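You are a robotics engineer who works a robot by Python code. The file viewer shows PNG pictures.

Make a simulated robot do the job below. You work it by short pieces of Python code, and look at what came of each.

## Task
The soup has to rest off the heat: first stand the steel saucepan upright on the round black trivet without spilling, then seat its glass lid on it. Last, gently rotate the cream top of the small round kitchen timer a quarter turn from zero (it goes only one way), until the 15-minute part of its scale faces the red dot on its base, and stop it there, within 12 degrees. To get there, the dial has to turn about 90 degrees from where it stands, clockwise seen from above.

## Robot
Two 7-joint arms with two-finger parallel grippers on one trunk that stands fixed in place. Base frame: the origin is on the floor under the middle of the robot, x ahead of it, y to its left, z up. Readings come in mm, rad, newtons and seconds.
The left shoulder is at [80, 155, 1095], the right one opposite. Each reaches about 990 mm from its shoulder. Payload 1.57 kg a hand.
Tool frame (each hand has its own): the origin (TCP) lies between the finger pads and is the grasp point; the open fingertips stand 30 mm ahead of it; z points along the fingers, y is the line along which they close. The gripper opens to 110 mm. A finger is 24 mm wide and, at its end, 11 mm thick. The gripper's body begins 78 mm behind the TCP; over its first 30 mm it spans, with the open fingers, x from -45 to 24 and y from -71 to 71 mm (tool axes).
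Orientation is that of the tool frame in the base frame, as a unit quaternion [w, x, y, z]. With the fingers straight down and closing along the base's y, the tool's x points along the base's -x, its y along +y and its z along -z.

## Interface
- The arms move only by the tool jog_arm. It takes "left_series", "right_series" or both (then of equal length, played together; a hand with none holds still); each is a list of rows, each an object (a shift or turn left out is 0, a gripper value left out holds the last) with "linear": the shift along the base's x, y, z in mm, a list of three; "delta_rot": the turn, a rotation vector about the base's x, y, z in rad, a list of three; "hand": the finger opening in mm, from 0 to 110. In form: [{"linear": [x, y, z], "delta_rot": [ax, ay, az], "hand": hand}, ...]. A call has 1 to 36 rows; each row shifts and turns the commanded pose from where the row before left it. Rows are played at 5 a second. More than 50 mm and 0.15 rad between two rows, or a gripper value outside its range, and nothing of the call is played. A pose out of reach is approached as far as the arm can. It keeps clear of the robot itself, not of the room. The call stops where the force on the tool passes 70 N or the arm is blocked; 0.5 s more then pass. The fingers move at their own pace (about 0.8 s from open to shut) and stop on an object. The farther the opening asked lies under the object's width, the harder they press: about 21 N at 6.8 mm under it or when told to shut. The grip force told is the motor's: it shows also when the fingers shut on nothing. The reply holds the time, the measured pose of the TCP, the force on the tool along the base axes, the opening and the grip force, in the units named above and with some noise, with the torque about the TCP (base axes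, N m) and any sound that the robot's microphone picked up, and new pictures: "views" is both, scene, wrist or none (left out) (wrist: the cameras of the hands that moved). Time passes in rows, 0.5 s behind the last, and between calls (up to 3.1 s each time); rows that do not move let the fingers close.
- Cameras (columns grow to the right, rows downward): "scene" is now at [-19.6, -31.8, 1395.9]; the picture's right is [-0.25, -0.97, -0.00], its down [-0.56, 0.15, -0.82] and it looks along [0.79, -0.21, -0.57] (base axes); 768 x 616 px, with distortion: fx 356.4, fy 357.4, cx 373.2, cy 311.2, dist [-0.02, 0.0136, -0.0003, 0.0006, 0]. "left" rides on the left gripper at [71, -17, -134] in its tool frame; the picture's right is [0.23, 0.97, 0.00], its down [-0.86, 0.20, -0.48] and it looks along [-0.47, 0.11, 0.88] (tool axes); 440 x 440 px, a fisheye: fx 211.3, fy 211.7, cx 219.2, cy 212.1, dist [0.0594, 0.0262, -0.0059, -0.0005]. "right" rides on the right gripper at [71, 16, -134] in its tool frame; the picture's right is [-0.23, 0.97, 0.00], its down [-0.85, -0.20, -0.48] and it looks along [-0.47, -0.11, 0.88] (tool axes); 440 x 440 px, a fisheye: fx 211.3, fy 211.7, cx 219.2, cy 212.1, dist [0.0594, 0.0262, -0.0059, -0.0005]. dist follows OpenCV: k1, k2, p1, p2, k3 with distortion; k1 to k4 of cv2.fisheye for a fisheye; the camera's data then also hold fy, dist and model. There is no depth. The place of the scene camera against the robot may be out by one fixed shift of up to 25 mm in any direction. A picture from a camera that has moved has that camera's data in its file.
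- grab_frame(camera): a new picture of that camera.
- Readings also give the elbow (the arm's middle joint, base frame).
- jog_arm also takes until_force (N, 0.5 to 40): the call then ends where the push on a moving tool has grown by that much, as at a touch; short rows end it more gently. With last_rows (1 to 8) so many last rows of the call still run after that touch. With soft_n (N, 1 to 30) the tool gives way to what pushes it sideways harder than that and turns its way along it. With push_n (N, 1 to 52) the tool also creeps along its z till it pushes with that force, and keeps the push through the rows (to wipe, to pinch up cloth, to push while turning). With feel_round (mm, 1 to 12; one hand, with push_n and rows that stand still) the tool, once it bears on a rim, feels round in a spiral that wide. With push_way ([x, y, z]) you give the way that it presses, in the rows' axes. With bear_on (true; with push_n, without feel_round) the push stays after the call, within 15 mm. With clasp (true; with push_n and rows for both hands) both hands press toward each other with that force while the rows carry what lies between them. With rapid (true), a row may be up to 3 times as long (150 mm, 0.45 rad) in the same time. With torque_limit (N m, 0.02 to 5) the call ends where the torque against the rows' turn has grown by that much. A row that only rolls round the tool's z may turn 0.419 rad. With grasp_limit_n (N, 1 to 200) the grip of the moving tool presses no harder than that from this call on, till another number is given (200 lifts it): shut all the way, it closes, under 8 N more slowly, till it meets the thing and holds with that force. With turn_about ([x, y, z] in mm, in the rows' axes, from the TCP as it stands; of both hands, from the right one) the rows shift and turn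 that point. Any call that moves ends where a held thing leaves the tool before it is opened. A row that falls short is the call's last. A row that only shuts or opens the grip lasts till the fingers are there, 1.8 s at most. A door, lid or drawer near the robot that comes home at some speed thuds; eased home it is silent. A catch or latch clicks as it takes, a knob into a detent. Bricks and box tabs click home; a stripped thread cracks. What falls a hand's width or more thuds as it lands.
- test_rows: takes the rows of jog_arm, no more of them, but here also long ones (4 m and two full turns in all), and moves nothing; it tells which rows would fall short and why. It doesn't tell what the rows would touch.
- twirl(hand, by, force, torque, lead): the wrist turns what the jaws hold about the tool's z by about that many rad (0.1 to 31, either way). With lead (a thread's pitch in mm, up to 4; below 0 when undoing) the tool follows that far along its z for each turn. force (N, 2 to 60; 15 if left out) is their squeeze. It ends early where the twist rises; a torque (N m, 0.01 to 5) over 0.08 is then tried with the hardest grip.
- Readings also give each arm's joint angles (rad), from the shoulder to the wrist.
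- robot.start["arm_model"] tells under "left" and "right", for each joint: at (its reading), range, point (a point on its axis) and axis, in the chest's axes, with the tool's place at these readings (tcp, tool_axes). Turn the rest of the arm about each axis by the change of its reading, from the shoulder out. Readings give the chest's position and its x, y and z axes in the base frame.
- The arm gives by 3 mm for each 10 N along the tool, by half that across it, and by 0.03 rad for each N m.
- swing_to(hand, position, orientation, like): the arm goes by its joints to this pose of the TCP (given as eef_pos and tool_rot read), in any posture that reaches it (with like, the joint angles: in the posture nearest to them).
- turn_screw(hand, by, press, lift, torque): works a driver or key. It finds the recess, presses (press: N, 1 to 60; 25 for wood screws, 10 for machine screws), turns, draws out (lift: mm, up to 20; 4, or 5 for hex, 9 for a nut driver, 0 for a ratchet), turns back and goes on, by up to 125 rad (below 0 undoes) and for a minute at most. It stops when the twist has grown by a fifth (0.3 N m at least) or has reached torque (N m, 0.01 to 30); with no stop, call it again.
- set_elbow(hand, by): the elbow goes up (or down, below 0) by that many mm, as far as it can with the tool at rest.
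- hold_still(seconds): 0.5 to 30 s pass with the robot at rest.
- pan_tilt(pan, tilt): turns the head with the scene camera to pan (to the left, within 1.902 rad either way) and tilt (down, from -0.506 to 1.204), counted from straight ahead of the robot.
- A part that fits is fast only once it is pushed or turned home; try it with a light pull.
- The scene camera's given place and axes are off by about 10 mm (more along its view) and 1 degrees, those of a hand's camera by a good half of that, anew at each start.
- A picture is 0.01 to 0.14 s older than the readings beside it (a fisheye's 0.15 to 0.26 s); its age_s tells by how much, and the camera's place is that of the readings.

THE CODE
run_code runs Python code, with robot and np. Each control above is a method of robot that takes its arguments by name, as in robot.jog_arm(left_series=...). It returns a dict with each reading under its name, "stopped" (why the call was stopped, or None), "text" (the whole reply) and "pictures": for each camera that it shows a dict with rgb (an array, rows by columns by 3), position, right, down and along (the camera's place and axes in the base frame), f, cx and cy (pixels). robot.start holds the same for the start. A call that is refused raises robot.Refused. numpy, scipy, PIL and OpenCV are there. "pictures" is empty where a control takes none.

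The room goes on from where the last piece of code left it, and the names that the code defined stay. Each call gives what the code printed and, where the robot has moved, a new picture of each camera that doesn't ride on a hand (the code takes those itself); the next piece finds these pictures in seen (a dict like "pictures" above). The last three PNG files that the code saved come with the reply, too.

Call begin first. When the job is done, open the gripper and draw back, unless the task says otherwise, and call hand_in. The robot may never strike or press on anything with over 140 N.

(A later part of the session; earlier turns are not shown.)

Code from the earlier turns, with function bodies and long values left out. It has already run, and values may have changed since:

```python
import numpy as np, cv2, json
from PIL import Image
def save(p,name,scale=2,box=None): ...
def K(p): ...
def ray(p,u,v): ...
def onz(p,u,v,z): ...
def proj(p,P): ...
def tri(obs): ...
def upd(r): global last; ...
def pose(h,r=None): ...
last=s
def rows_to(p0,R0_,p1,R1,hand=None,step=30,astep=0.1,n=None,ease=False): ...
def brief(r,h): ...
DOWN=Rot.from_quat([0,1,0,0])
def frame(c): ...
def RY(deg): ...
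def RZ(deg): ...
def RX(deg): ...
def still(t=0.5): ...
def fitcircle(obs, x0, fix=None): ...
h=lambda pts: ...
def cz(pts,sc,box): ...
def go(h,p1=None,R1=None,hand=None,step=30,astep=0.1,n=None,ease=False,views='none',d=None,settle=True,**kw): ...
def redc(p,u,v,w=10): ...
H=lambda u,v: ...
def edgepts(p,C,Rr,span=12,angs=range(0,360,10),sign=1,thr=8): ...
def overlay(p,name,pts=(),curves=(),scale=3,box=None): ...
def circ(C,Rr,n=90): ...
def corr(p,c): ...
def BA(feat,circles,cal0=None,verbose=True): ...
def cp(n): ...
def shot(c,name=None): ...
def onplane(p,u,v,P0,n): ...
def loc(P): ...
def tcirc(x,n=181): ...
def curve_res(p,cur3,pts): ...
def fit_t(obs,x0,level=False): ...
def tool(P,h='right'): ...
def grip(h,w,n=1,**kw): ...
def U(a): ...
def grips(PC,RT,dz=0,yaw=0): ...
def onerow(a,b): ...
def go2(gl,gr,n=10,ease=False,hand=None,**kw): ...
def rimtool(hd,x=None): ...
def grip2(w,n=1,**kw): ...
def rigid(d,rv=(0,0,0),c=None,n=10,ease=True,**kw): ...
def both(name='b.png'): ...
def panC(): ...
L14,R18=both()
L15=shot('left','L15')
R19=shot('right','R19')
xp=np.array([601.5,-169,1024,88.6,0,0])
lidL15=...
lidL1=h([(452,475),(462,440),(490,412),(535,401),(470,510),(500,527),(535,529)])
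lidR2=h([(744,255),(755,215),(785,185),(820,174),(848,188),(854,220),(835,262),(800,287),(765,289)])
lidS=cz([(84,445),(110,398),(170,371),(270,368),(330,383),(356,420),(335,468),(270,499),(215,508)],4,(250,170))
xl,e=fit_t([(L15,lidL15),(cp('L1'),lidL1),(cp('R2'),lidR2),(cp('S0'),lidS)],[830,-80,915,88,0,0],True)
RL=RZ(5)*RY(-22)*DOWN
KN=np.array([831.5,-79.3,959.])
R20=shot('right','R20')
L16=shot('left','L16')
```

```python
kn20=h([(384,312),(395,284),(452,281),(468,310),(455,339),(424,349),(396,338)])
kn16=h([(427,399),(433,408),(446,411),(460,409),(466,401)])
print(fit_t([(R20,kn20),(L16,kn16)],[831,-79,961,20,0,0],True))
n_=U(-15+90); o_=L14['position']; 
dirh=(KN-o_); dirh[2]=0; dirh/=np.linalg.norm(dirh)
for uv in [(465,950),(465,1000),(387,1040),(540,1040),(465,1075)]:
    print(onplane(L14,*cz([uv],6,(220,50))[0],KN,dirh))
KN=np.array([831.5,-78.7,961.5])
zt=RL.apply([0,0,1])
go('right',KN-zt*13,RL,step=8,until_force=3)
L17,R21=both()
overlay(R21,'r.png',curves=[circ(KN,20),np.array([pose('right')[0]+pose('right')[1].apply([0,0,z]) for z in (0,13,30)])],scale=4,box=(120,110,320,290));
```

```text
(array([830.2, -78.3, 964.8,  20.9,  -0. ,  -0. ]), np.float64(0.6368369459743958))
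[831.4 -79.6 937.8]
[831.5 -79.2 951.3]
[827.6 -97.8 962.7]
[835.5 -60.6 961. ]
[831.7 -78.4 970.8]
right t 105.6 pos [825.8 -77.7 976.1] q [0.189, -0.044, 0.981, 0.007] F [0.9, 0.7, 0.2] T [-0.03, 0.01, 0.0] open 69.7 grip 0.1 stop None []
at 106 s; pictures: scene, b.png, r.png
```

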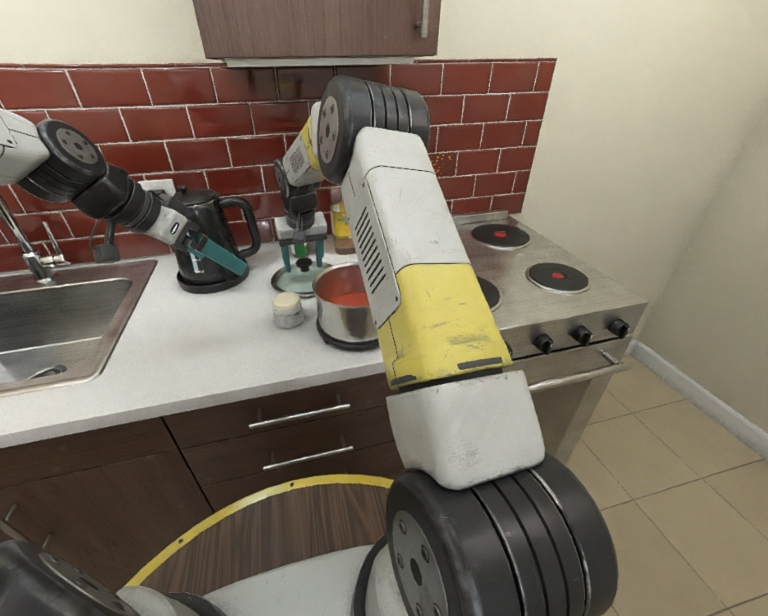

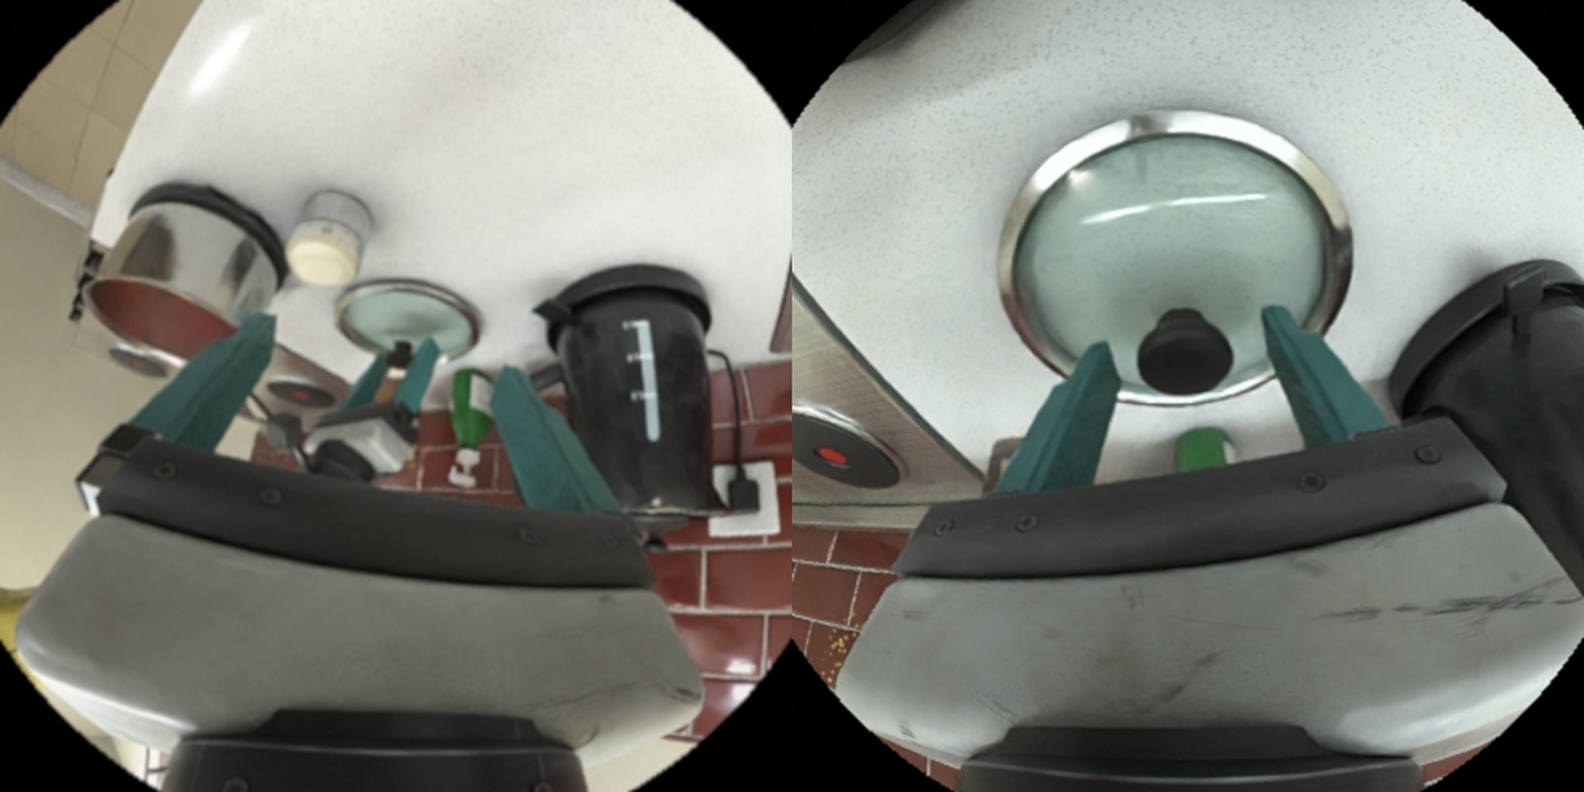

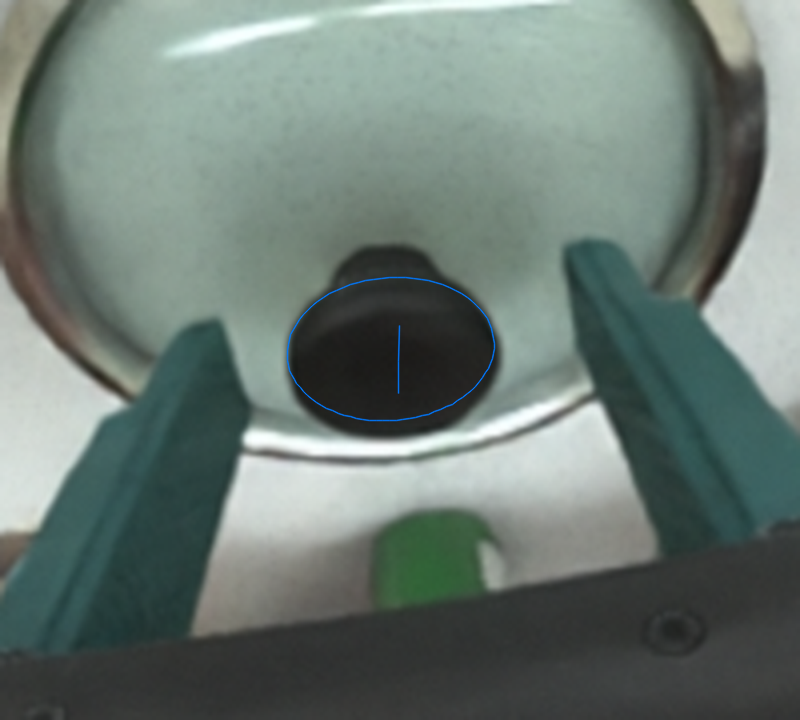

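```python
go('right',d=[1,-1.5,-2],n=2)
grip('right',46); grip('right',0,3)
pg,Rg=pose('right')
R22=shot('right')
go('right',d=[0,0,25],n=8,ease=True)
L18,R23=both()
save(R22,'r.png',2)
```

```text
right t 106.8 pos [827.2 -80.9 973.2] q [0.19, -0.044, 0.981, 0.007] F [-0.7, 0.0, 0.0] T [-0.01, -0.02, 0.04] open 69.7 grip 0.0 stop None []
right t 108.1 pos [827.5 -81.  975. ] q [0.189, -0.044, 0.981, 0.004] F [-0.9, -0.7, 3.6] T [-0.05, 0.0, -0.01] open 46.1 grip 0.9 stop None []
right t 109.8 pos [827.6 -79.6 976.7] q [0.192, -0.044, 0.98, 0.006] F [-0.1, 0.2, 4.3] T [0.02, 0.04, 0.03] open 40.1 grip 21.2 stop None []
right t 112.1 pos [826.8 -79.9 998.3] q [0.191, -0.044, 0.981, 0.006] F [1.0, -0.1, -2.8] T [0.01, 0.02, -0.02] open 40.1 grip 21.0 stop None []
at 112 s; pictures: scene, b.png, r.png
```

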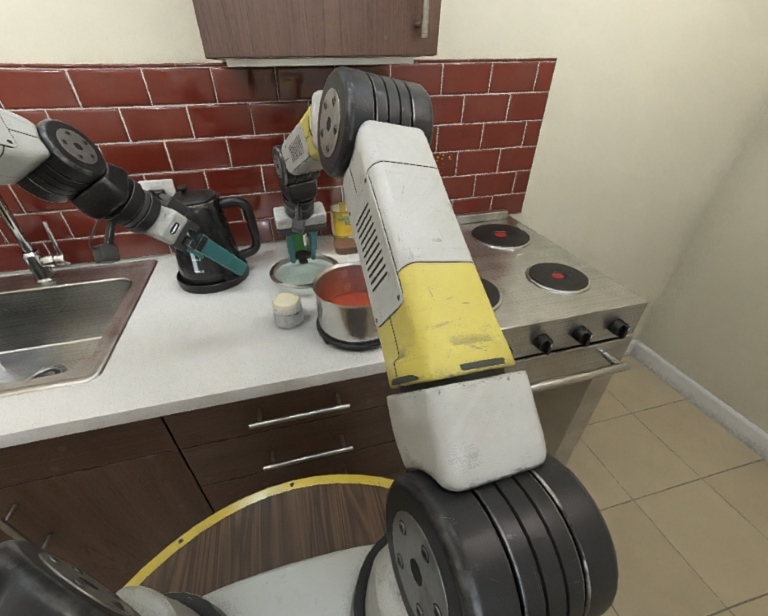

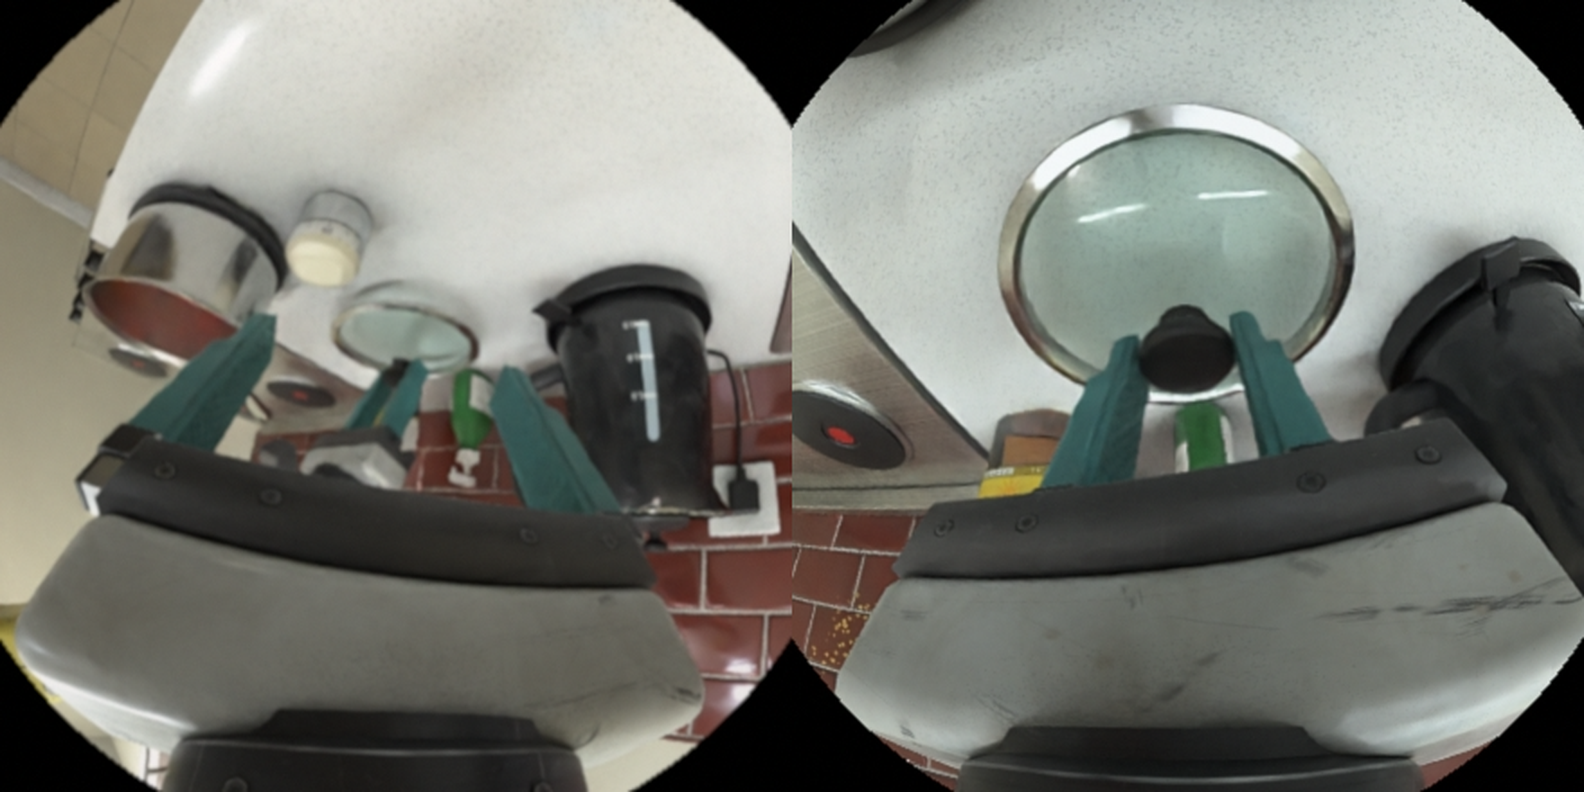

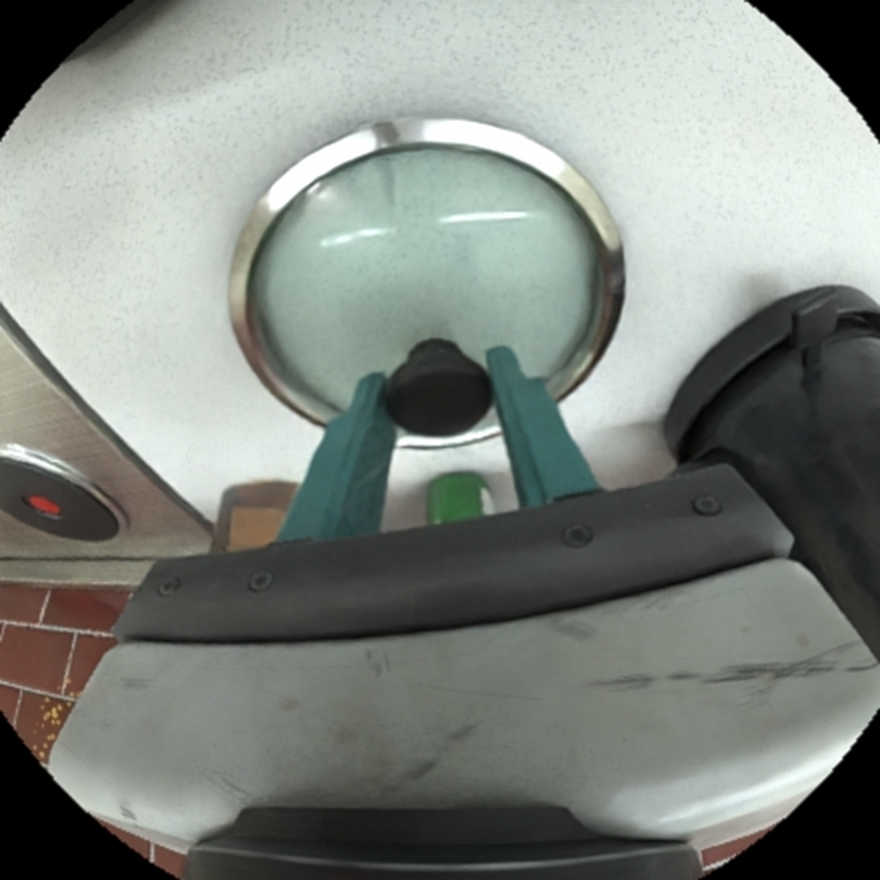

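```python
lid22=h([(229,290),(240,225),(280,172),(340,135),(420,117),(500,128),(570,165),(612,220),(626,280),(612,345),(570,392),(480,442),(430,448),(310,423),(255,368)])
lid21=cz([(998,270),(1012,205),(1060,148),(1120,117),(1180,110),(1250,124),(1310,165),(1345,220),(1352,270),(1335,322),(1240,398),(1170,406),(1060,380),(1015,335)],1.8,(-440,0))
xl2,e=fit_t([(R22,lid22),(L15,lidL15),(cp('L1'),lidL1)],xl,True); print(xl2,e)
lidoff=np.array([831.5,-78.7,909])-pg; print(lidoff)
go('right',[802,-89,1062],RL,n=10,ease=True)
go('right',[780,-99,1100],RL,n=8,ease=True)
go('right',[750,-112,1110],RL,n=6,ease=True)
tgt=np.array([602.5,-169,1024])-lidoff
go('right',tgt+np.array([0,0,20]),RL,n=18,ease=True)
L19,R24=both()
S2=shot('scene'); save(S2,'s.png',5,(260,210,440,370))
overlay(R24,'r.png',curves=[tcirc(xp)],scale=2);
```

```text
[838.4 -79.5 913.   94.7   0.   -0. ] 1.1422978169821254
[  3.9   0.9 -67.7]
right t 114.6 pos [ 803.6  -90.6 1063. ] q [0.191, -0.044, 0.981, 0.006] F [0.0, -0.1, -3.6] T [-0.01, 0.04, -0.02] open 40.1 grip 21.0 stop None []
right t 116.9 pos [ 778.9  -98.6 1099. ] q [0.192, -0.039, 0.981, 0.01] F [-0.5, -0.1, -2.8] T [-0.01, -0.02, 0.02] open 40.1 grip 20.7 stop None []
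right t 118.9 pos [ 750.  -112.6 1111.4] q [0.191, -0.043, 0.981, 0.011] F [-0.4, 0.9, -2.2] T [0.01, -0.01, -0.03] open 40.1 grip 20.8 stop None []
right t 123.7 pos [ 598.9 -169.7 1108.7] q [0.189, -0.043, 0.981, 0.009] F [0.5, 0.2, -2.5] T [0.0, 0.02, 0.0] open 40.1 grip 20.9 stop None []
at 124 s; pictures: scene, b.png, s.png, r.png
```

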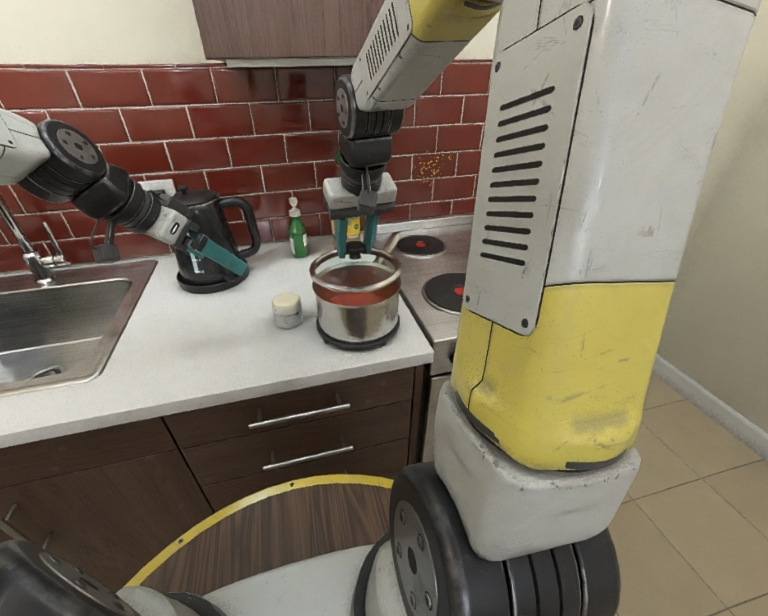

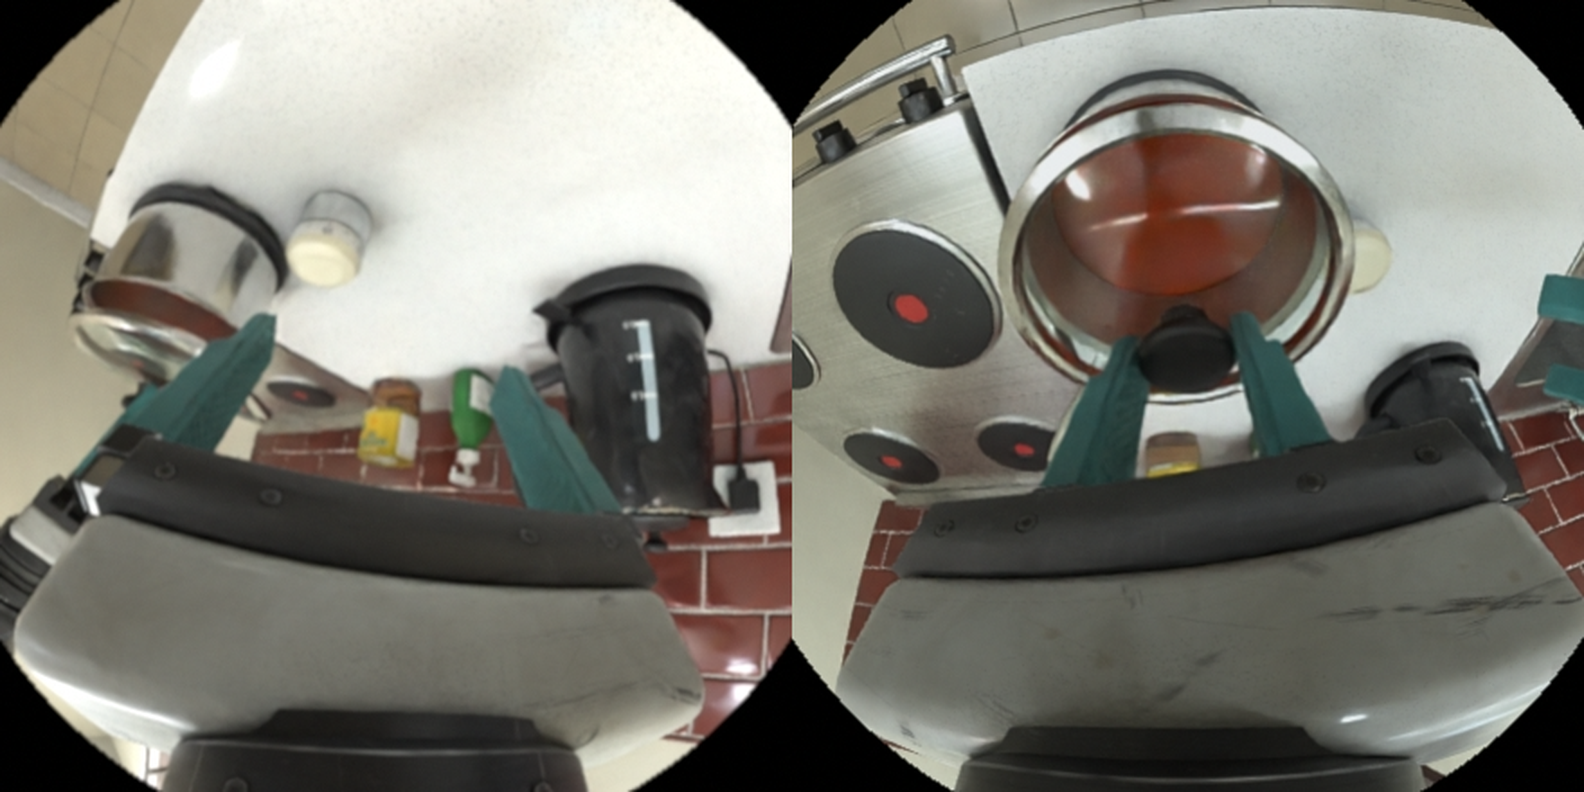

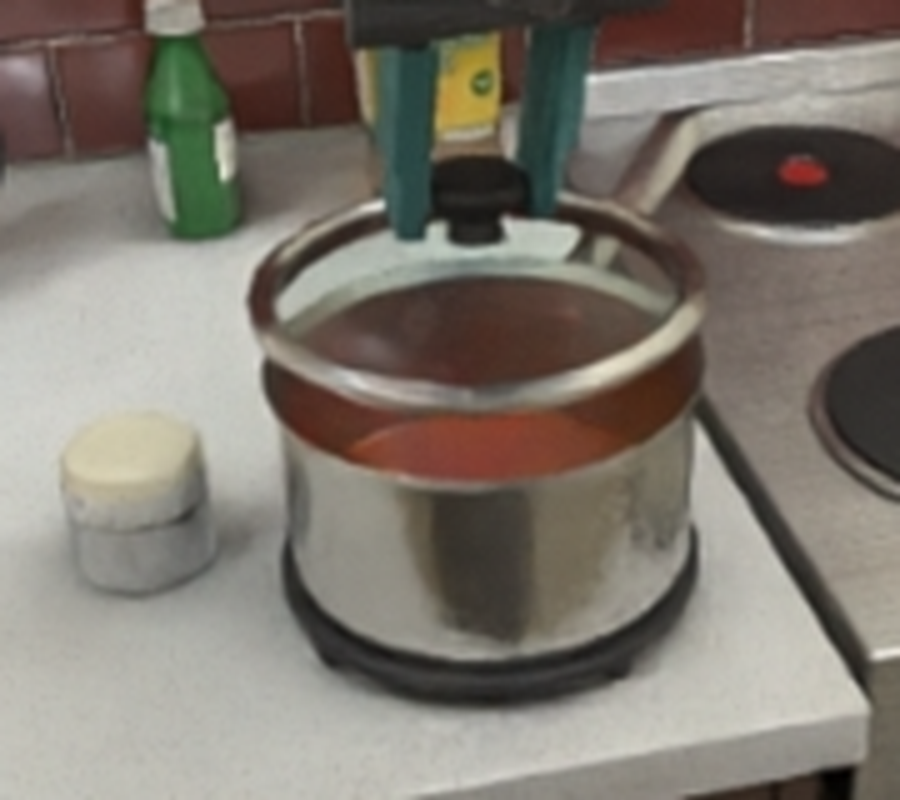

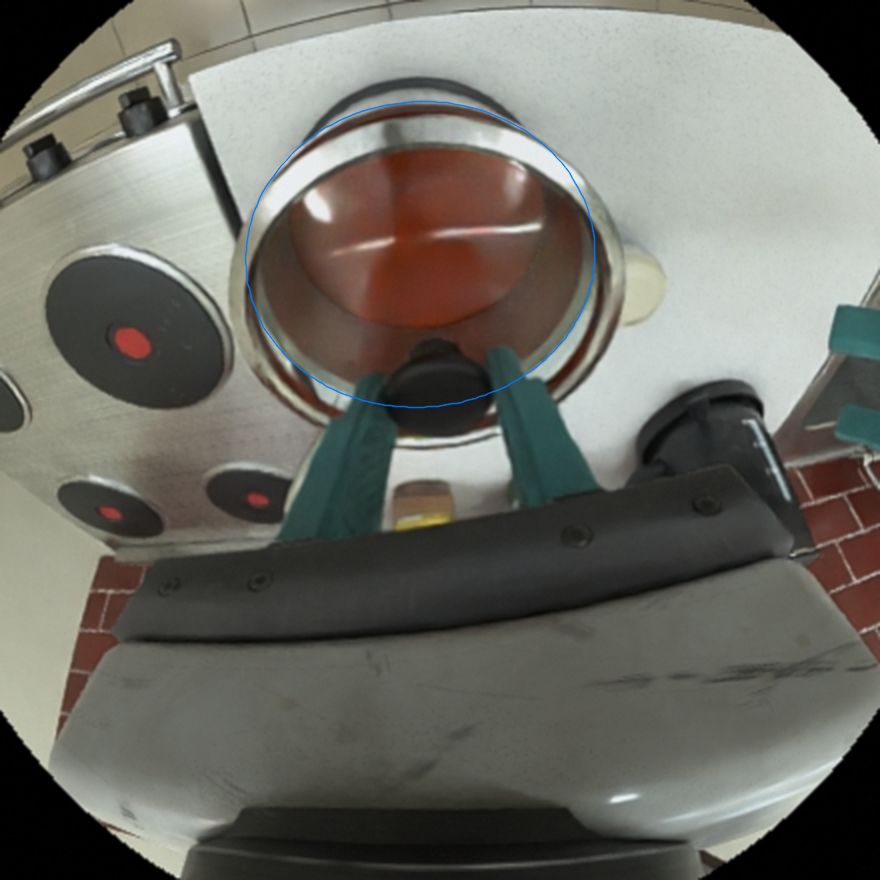

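```python
B=(260,210)
lidS2=cz([(249,305),(268,260),(320,220),(380,199),(570,193),(640,212),(690,250),(707,295),(690,342),(630,383),(550,407),(470,413),(380,404),(310,380),(265,345)],5,B)
panS2=cz([(263,375),(280,420),(330,456),(400,480),(480,488),(560,478),(630,452),(685,410),(705,365),(350,287),(420,262),(480,255),(560,260)],5,B)
lid24=h([(229,290),(240,225),(280,170),(340,132),(420,114),(500,126),(570,163),(612,220),(626,280),(612,345),(570,392),(480,442),(430,448),(310,423),(255,368)])
a,e=fit_t([(S2,lidS2),(R24,lid24)],[603,-169,1048,90,0,0]); print('lid',a,e)
a,e=fit_t([(S2,lidS2),(R24,lid24)],[603,-169,1048,90,0,0],True); print('lid',a,e)
pan24=h([(360,113),(420,103),(480,112),(300,372),(330,390),(560,360),(585,320)])
rimR19=h([(420,290),(430,235),(462,178),(510,135),(570,108),(630,107),(690,127),(735,170),(757,245),(750,300),(715,365),(660,413),(600,436),(470,400),(435,360)])
rimL15=h([(84,175),(98,120),(140,85),(210,71),(280,82),(350,113),(410,162),(452,220),(467,275),(450,325),(400,352),(330,357),(250,340),(170,303),(112,250)])
b,e=fit_t([(S2,panS2),(R24,pan24),(R19,rimR19),(L15,rimL15)],xp,True); print('pan',b,e)
b,e=fit_t([(S2,panS2),(R24,pan24)],xp,True); print('pan',b,e)
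print(pose('right')[0]+lidoff)
```

```text
lid [ 604.2 -167.6 1053.2   91.1    0.8   -0.4] 0.8082872453389167
lid [ 604.5 -167.4 1053.    91.4    0.    -0. ] 0.8357280790657412
pan [ 602.2 -169.  1024.3   88.7    0.    -0. ] 1.34107007521605
pan [ 605.5 -168.5 1020.7   91.2    0.     0. ] 1.374496865521785
[ 602.8 -168.8 1041. ]
at 124 s; pictures: none, as the robot has not moved
```

```python
p0=pose('right')[0]+np.array([-1,-1.3,0])
go('right',[p0[0],p0[1],1097],RL,n=5)
z=1097
for i in range(12):
    z-=2.5
    go('right',[p0[0],p0[1],z],RL,n=2)
    if last['right_ft_force'][2]>0.5: break
L20,R25=both()
S3=shot('scene'); save(S3,'s.png',5,(260,210,440,370))
```

```text
right t 125.5 pos [ 596.6 -170.9 1098.5] q [0.193, -0.044, 0.98, 0.008] F [-0.5, -0.1, -2.4] T [0.02, -0.03, 0.02] open 40.1 grip 20.7 stop None []
right t 126.7 pos [ 598.1 -170.1 1093.7] q [0.187, -0.044, 0.981, 0.009] F [0.3, 0.6, -2.8] T [-0.01, 0.02, 0.0] open 40.1 grip 21.1 stop None []
right t 128.1 pos [ 597.9 -170.5 1092.4] q [0.19, -0.044, 0.981, 0.008] F [0.5, 0.2, -2.9] T [0.0, 0.01, 0.01] open 40.1 grip 21.0 stop None []
right t 129.2 pos [ 598.9 -170.6 1090.3] q [0.194, -0.039, 0.98, 0.005] F [0.7, -0.7, -2.4] T [0.02, -0.01, 0.0] open 40.1 grip 21.5 stop None []
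right t 130.4 pos [ 597.7 -170.5 1087. ] q [0.189, -0.044, 0.981, 0.007] F [0.0, 0.0, -3.5] T [0.03, 0.01, -0.02] open 40.1 grip 20.9 stop None []
right t 131.6 pos [ 597.9 -172.6 1084.7] q [0.19, -0.044, 0.981, 0.011] F [0.6, -0.9, -2.2] T [0.05, 0.03, -0.02] open 40.1 grip 20.4 stop None []
right t 132.8 pos [ 598.6 -169.9 1082.6] q [0.193, -0.044, 0.98, 0.01] F [0.3, -0.1, -3.5] T [0.0, 0.03, 0.0] open 40.1 grip 21.0 stop None []
right t 133.9 pos [ 597.3 -170.2 1079.2] q [0.193, -0.04, 0.98, 0.006] F [1.3, 1.0, 3.6] T [-0.03, -0.06, 0.01] open 40.1 grip 21.0 stop None []
at 134 s; pictures: scene, b.png, s.png
```

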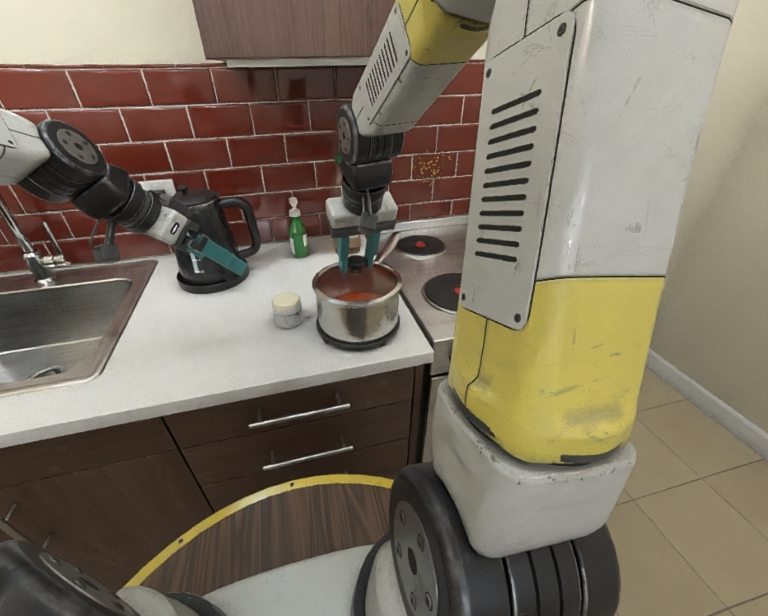

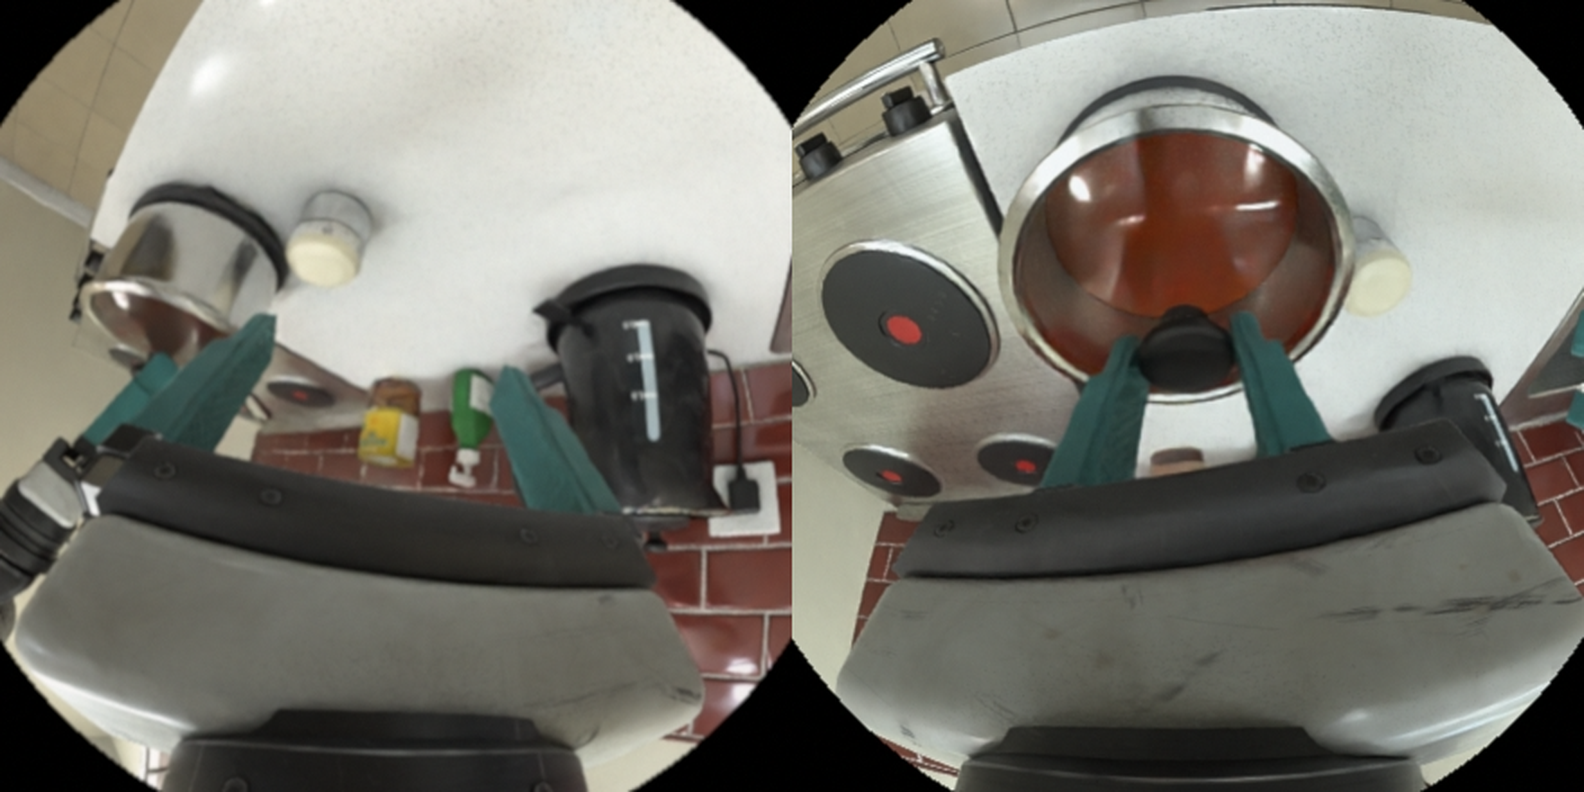

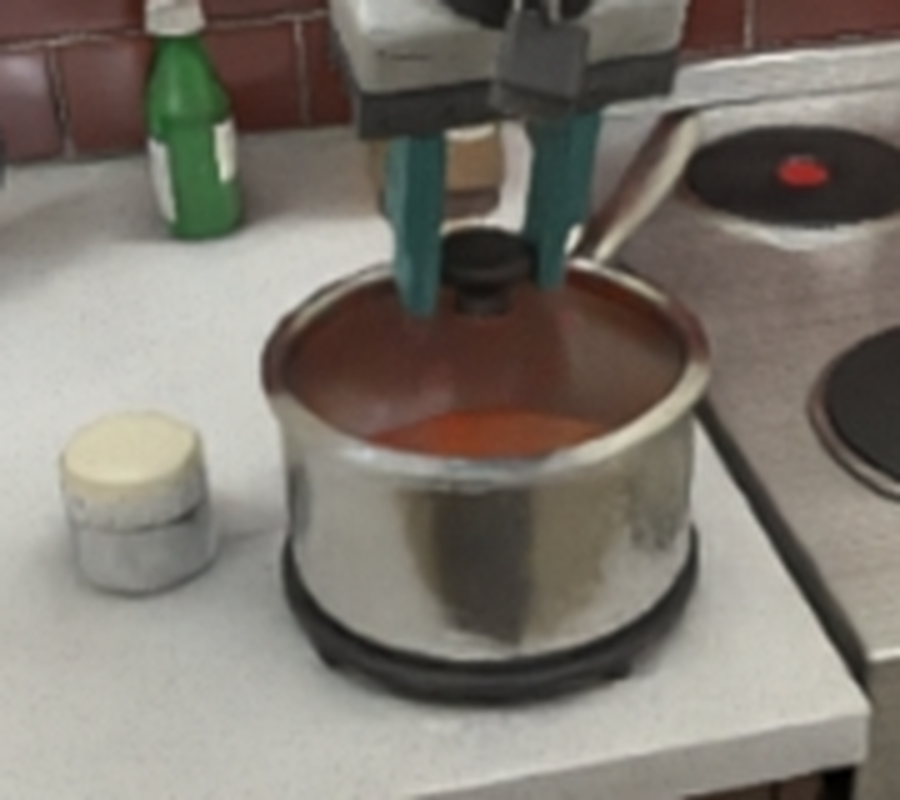

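```python
go('right',d=[0,0,-2],n=2)
go('right',d=[0,0,2.5],n=2)
grip('right',48,2); grip('right',75)
go('right',d=[-10,0,70],n=6)
L21,R26=both()
S4=shot('scene'); save(S4,'s.png',5,(260,210,440,370))
```

```text
right t 135.2 pos [ 597.2 -170.3 1079.2] q [0.193, -0.04, 0.98, 0.006] F [1.5, 2.7, 5.5] T [0.06, 0.0, -0.05] open 40.1 grip 21.2 stop None []
right t 136.3 pos [ 597.3 -170.6 1079.2] q [0.191, -0.04, 0.981, 0.006] F [-0.8, 3.3, 2.8] T [0.09, -0.01, 0.01] open 40.1 grip 21.1 stop None []
right t 138.6 pos [ 596.9 -171.8 1080.7] q [0.19, -0.041, 0.981, 0.006] F [0.3, -0.3, 0.4] T [0.0, -0.01, 0.01] open 48.2 grip 0.0 stop None []
right t 139.9 pos [ 596.8 -171.9 1079.7] q [0.19, -0.041, 0.981, 0.006] F [-0.1, -0.6, 0.7] T [0.01, 0.0, 0.0] open 75.3 grip 0.1 stop None []
right t 142.0 pos [ 585.2 -172.6 1149.3] q [0.19, -0.041, 0.981, 0.006] F [0.2, -0.2, -0.6] T [0.02, 0.06, -0.02] open 75.3 grip 0.1 stop None []
at 142 s; pictures: scene, b.png, s.png
```

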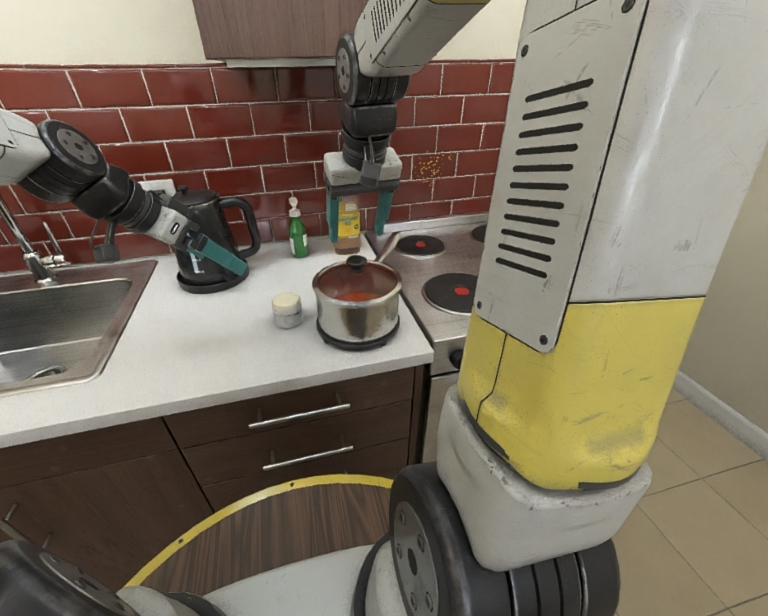

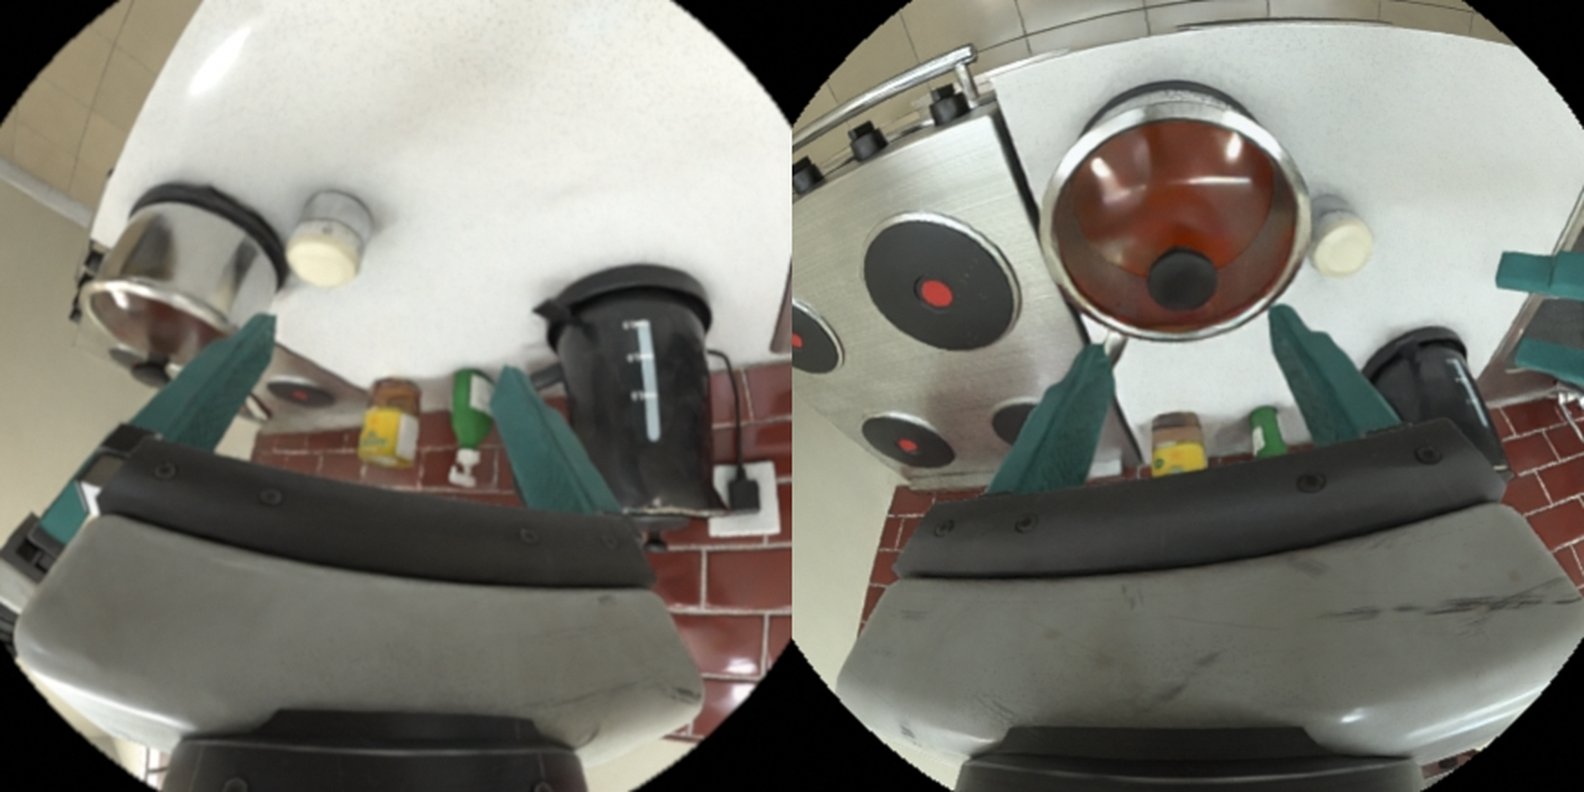

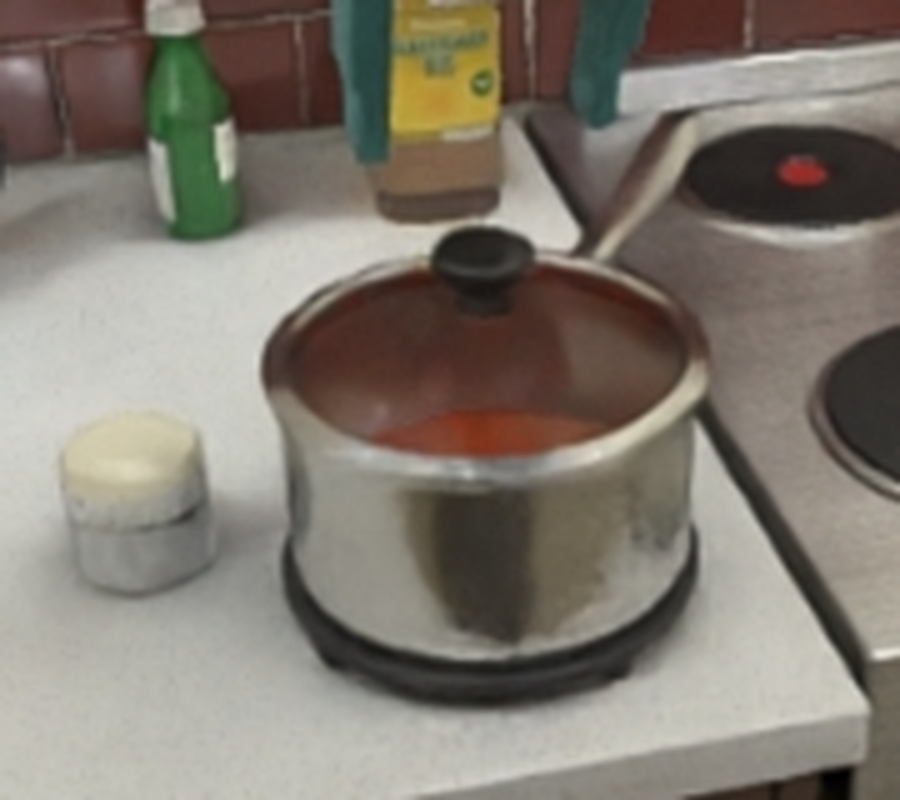

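```python
TM=np.array([660,-25,940.])
go('left',[600,130,1100],RZ(-50)*RY(-40)*DOWN,step=25)
Rv=RZ(100)*RY(-5)*DOWN
a=pose('right'); w=[a,(np.array([680,-120,1130.]),RZ(50)*RY(-5)*DOWN),(np.array([725,-85,1040.]),Rv)]
print(robot.test_rows(right_series=[onerow(x,y) for x,y in zip(w,w[1:])])['text'])
go('right',*w[1],hand=110,step=25)
go('right',[725,-85,1100],Rv,step=25)
print(last['right_joint angles'],last['right_elbow'])
R27=shot('right','R27'); save(R27,'r.png',2)
def zoom(p,P,half=40,sc=8,rot=True,name=None):
    c=proj(p,P)[0]; box=(int(c[0])-half,int(c[1])-half,int(c[0])+half,int(c[1])+half)
    im=Image.fromarray(p['rgb']).crop(box).resize((2*half*sc,2*half*sc),Image.BICUBIC)
    if rot: im=im.rotate(180)
    if name: im.save(name)
    return im
zoom(R27,TM,name='z.png');
```

```text
left t 143.5 pos [ 601.7  126.1 1099.9] q [0.31, 0.397, 0.851, -0.146] F [0.7, -0.7, 0.2] T [0.0, -0.01, 0.0] open 109.7 grip 0.0 stop None []
every row is in reach
right t 146.2 pos [ 681.9 -117.7 1130.1] q [0.039, -0.424, 0.905, 0.021] F [-0.6, 1.0, -0.4] T [-0.03, -0.01, 0.01] open 110.1 grip 0.1 stop None []
right t 149.0 pos [ 724.4  -84.9 1099.5] q [-0.027, 0.764, -0.644, -0.029] F [-0.3, 0.3, 0.2] T [0.01, -0.03, -0.02] open 110.1 grip 0.1 stop None []
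[0.03, 0.785, 0.358, 0.97, -0.33, 1.452, -1.464] [385.7, -191.4, 1343.7]
at 149 s; pictures: scene, r.png, z.png
```

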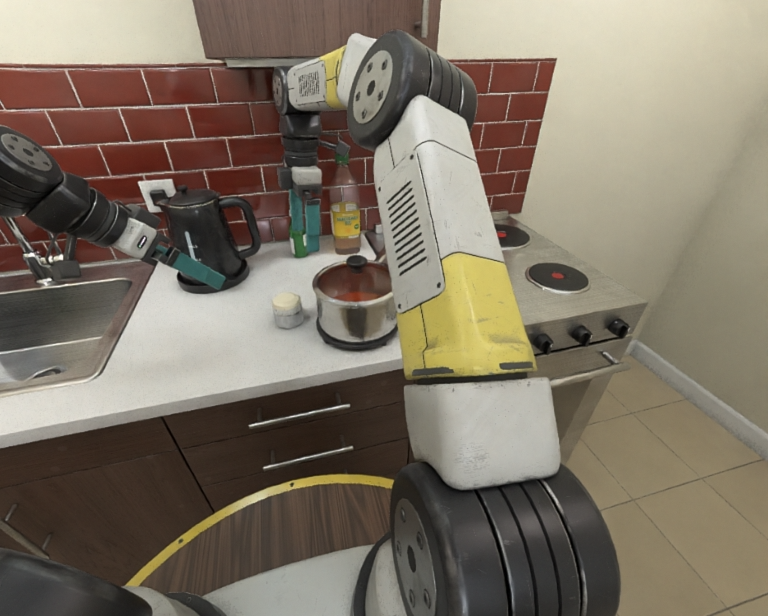

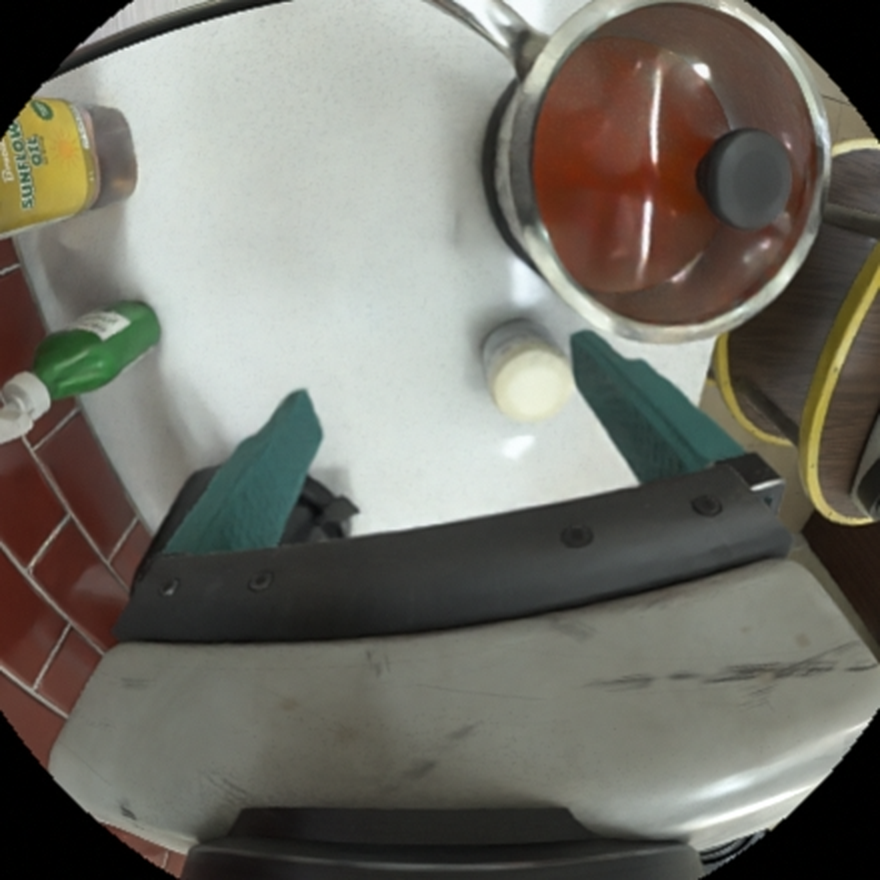

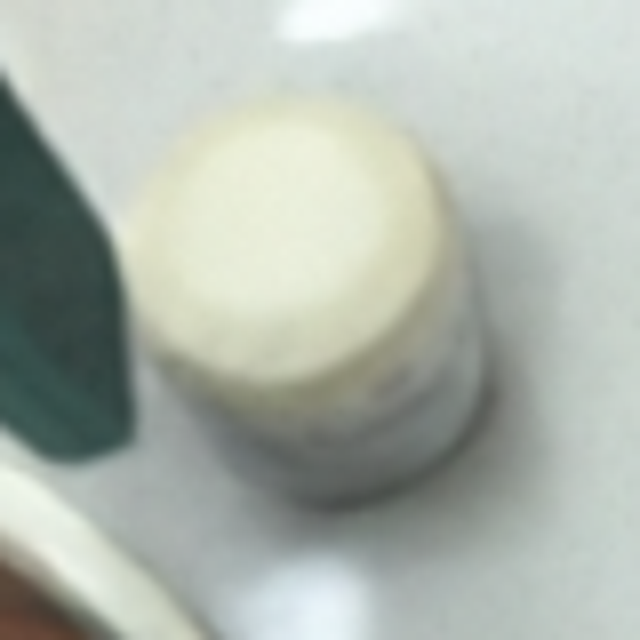

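```python
ket=h([(608,372),(622,330),(660,303),(715,295),(765,308),(790,345)])
print('kettle',fit_t([(L16,ket),(cp('S0'),[(177,281),(185,290),(205,294),(228,290),(244,281),(249,270)])],[870,135,912,85,0,0],True))
print('switch',onz(L16,*H(597,345),930))
B14=(220,50)
base14=cz([(372,290),(395,215),(460,155),(540,122),(620,115),(700,135),(770,185),(810,250)],6,B14)
seam14=cz([(390,410),(440,348),(510,306),(600,286),(690,290),(760,318),(820,362)],6,B14)
S_=shot('scene')
baseS=cz([(72,560),(90,583),(130,596),(175,588),(205,568),(216,545)],5,B)
seamS=cz([(75,522),(110,531),(150,528),(185,517),(205,498)],5,B)
base15=h([(560,100),(575,75),(615,60),(650,70),(672,95)])
print('base',fit_t([(L14,base14),(S4,baseS),(L15,base15)],[660,-25,909,33,0,0],True))
print('seam',fit_t([(L14,seam14),(S4,seamS)],[660,-25,935,33,0,0],True))
top27=[( (640-u)/8-0.5+int(proj(R27,TM)[0][0])-40,(640-v)/8-0.5+int(proj(R27,TM)[0][1])-40) for u,v in [(125,240),(170,150),(240,100),(320,92),(400,130),(440,210),(420,290),(350,365),(270,385),(180,355)]]
top14=cz([(377,560),(400,650),(470,715),(560,742),(680,738),(780,700),(855,630),(883,550)],6,B14)
topS=cz([(60,465),(75,430),(110,412),(150,411),(190,428),(203,460)],5,B)
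print('top',fit_t([(L14,top14),(S4,topS),(R27,top27)],[660,-25,960,33,0,0],True))
```

```text
kettle (array([951.2, 158.5, 895.1,  99.5,   0. ,  -0. ]), np.float64(1.2993555904270826))
switch [844.1  82.2 930. ]
base (array([663.8, -24.2, 906.7,  31.9,   0. ,  -0. ]), np.float64(0.3700394114585373))
seam (array([664.4, -24.3, 939.2,  31. ,   0. ,  -0. ]), np.float64(0.24969615246000826))
top (array([657.9, -23.3, 967.3,  29.3,  -0. ,  -0. ]), np.float64(0.9128088972450121))
at 149 s; pictures: none, as the robot has not moved
```

```python
TM=np.array([662.5,-24,938.])
Rv=RZ(115)*RY(-15)*DOWN
w=[pose('right'),(np.array([740,-40,1060.]),Rv),(np.array([755,35,1020.]),Rv),(np.array([755,35,968.]),Rv)]
t=robot.test_rows(right_series=[onerow(x,y) for x,y in zip(w,w[1:])])['text'];print(t)
go('left',[540,170,1110],step=25)
if 'every' in t:
    go('right',*w[1],hand=10,step=15)
    go('right',*w[2],step=15,until_force=5)
    go('right',*w[3],step=15,until_force=4)
R28=shot('right','R28'); save(R28,'r.png',2); zoom(R28,TM,half=50,name='z.png');
```

```text
every row is in reach
left t 150.8 pos [ 540.5  170.5 1111.6] q [0.31, 0.397, 0.851, -0.146] F [-0.6, 0.1, -0.2] T [0.01, 0.02, 0.01] open 109.7 grip 0.0 stop None []
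right t 153.6 pos [ 740.1  -40.9 1060.1] q [-0.07, 0.834, -0.536, -0.112] F [0.1, 0.3, -1.1] T [0.0, -0.02, 0.0] open 9.1 grip 0.0 stop None []
right t 158.1 pos [ 757.1   31.8 1020.9] q [-0.07, 0.837, -0.531, -0.109] F [0.2, -0.1, 0.1] T [-0.02, 0.03, 0.01] open 9.1 grip 0.0 stop None []
right t 161.2 pos [753.   36.3 967.8] q [-0.07, 0.837, -0.531, -0.109] F [-0.7, -0.5, -0.4] T [-0.01, -0.01, -0.02] open 9.1 grip 0.2 stop None []
at 161 s; pictures: scene, r.png, z.png
```

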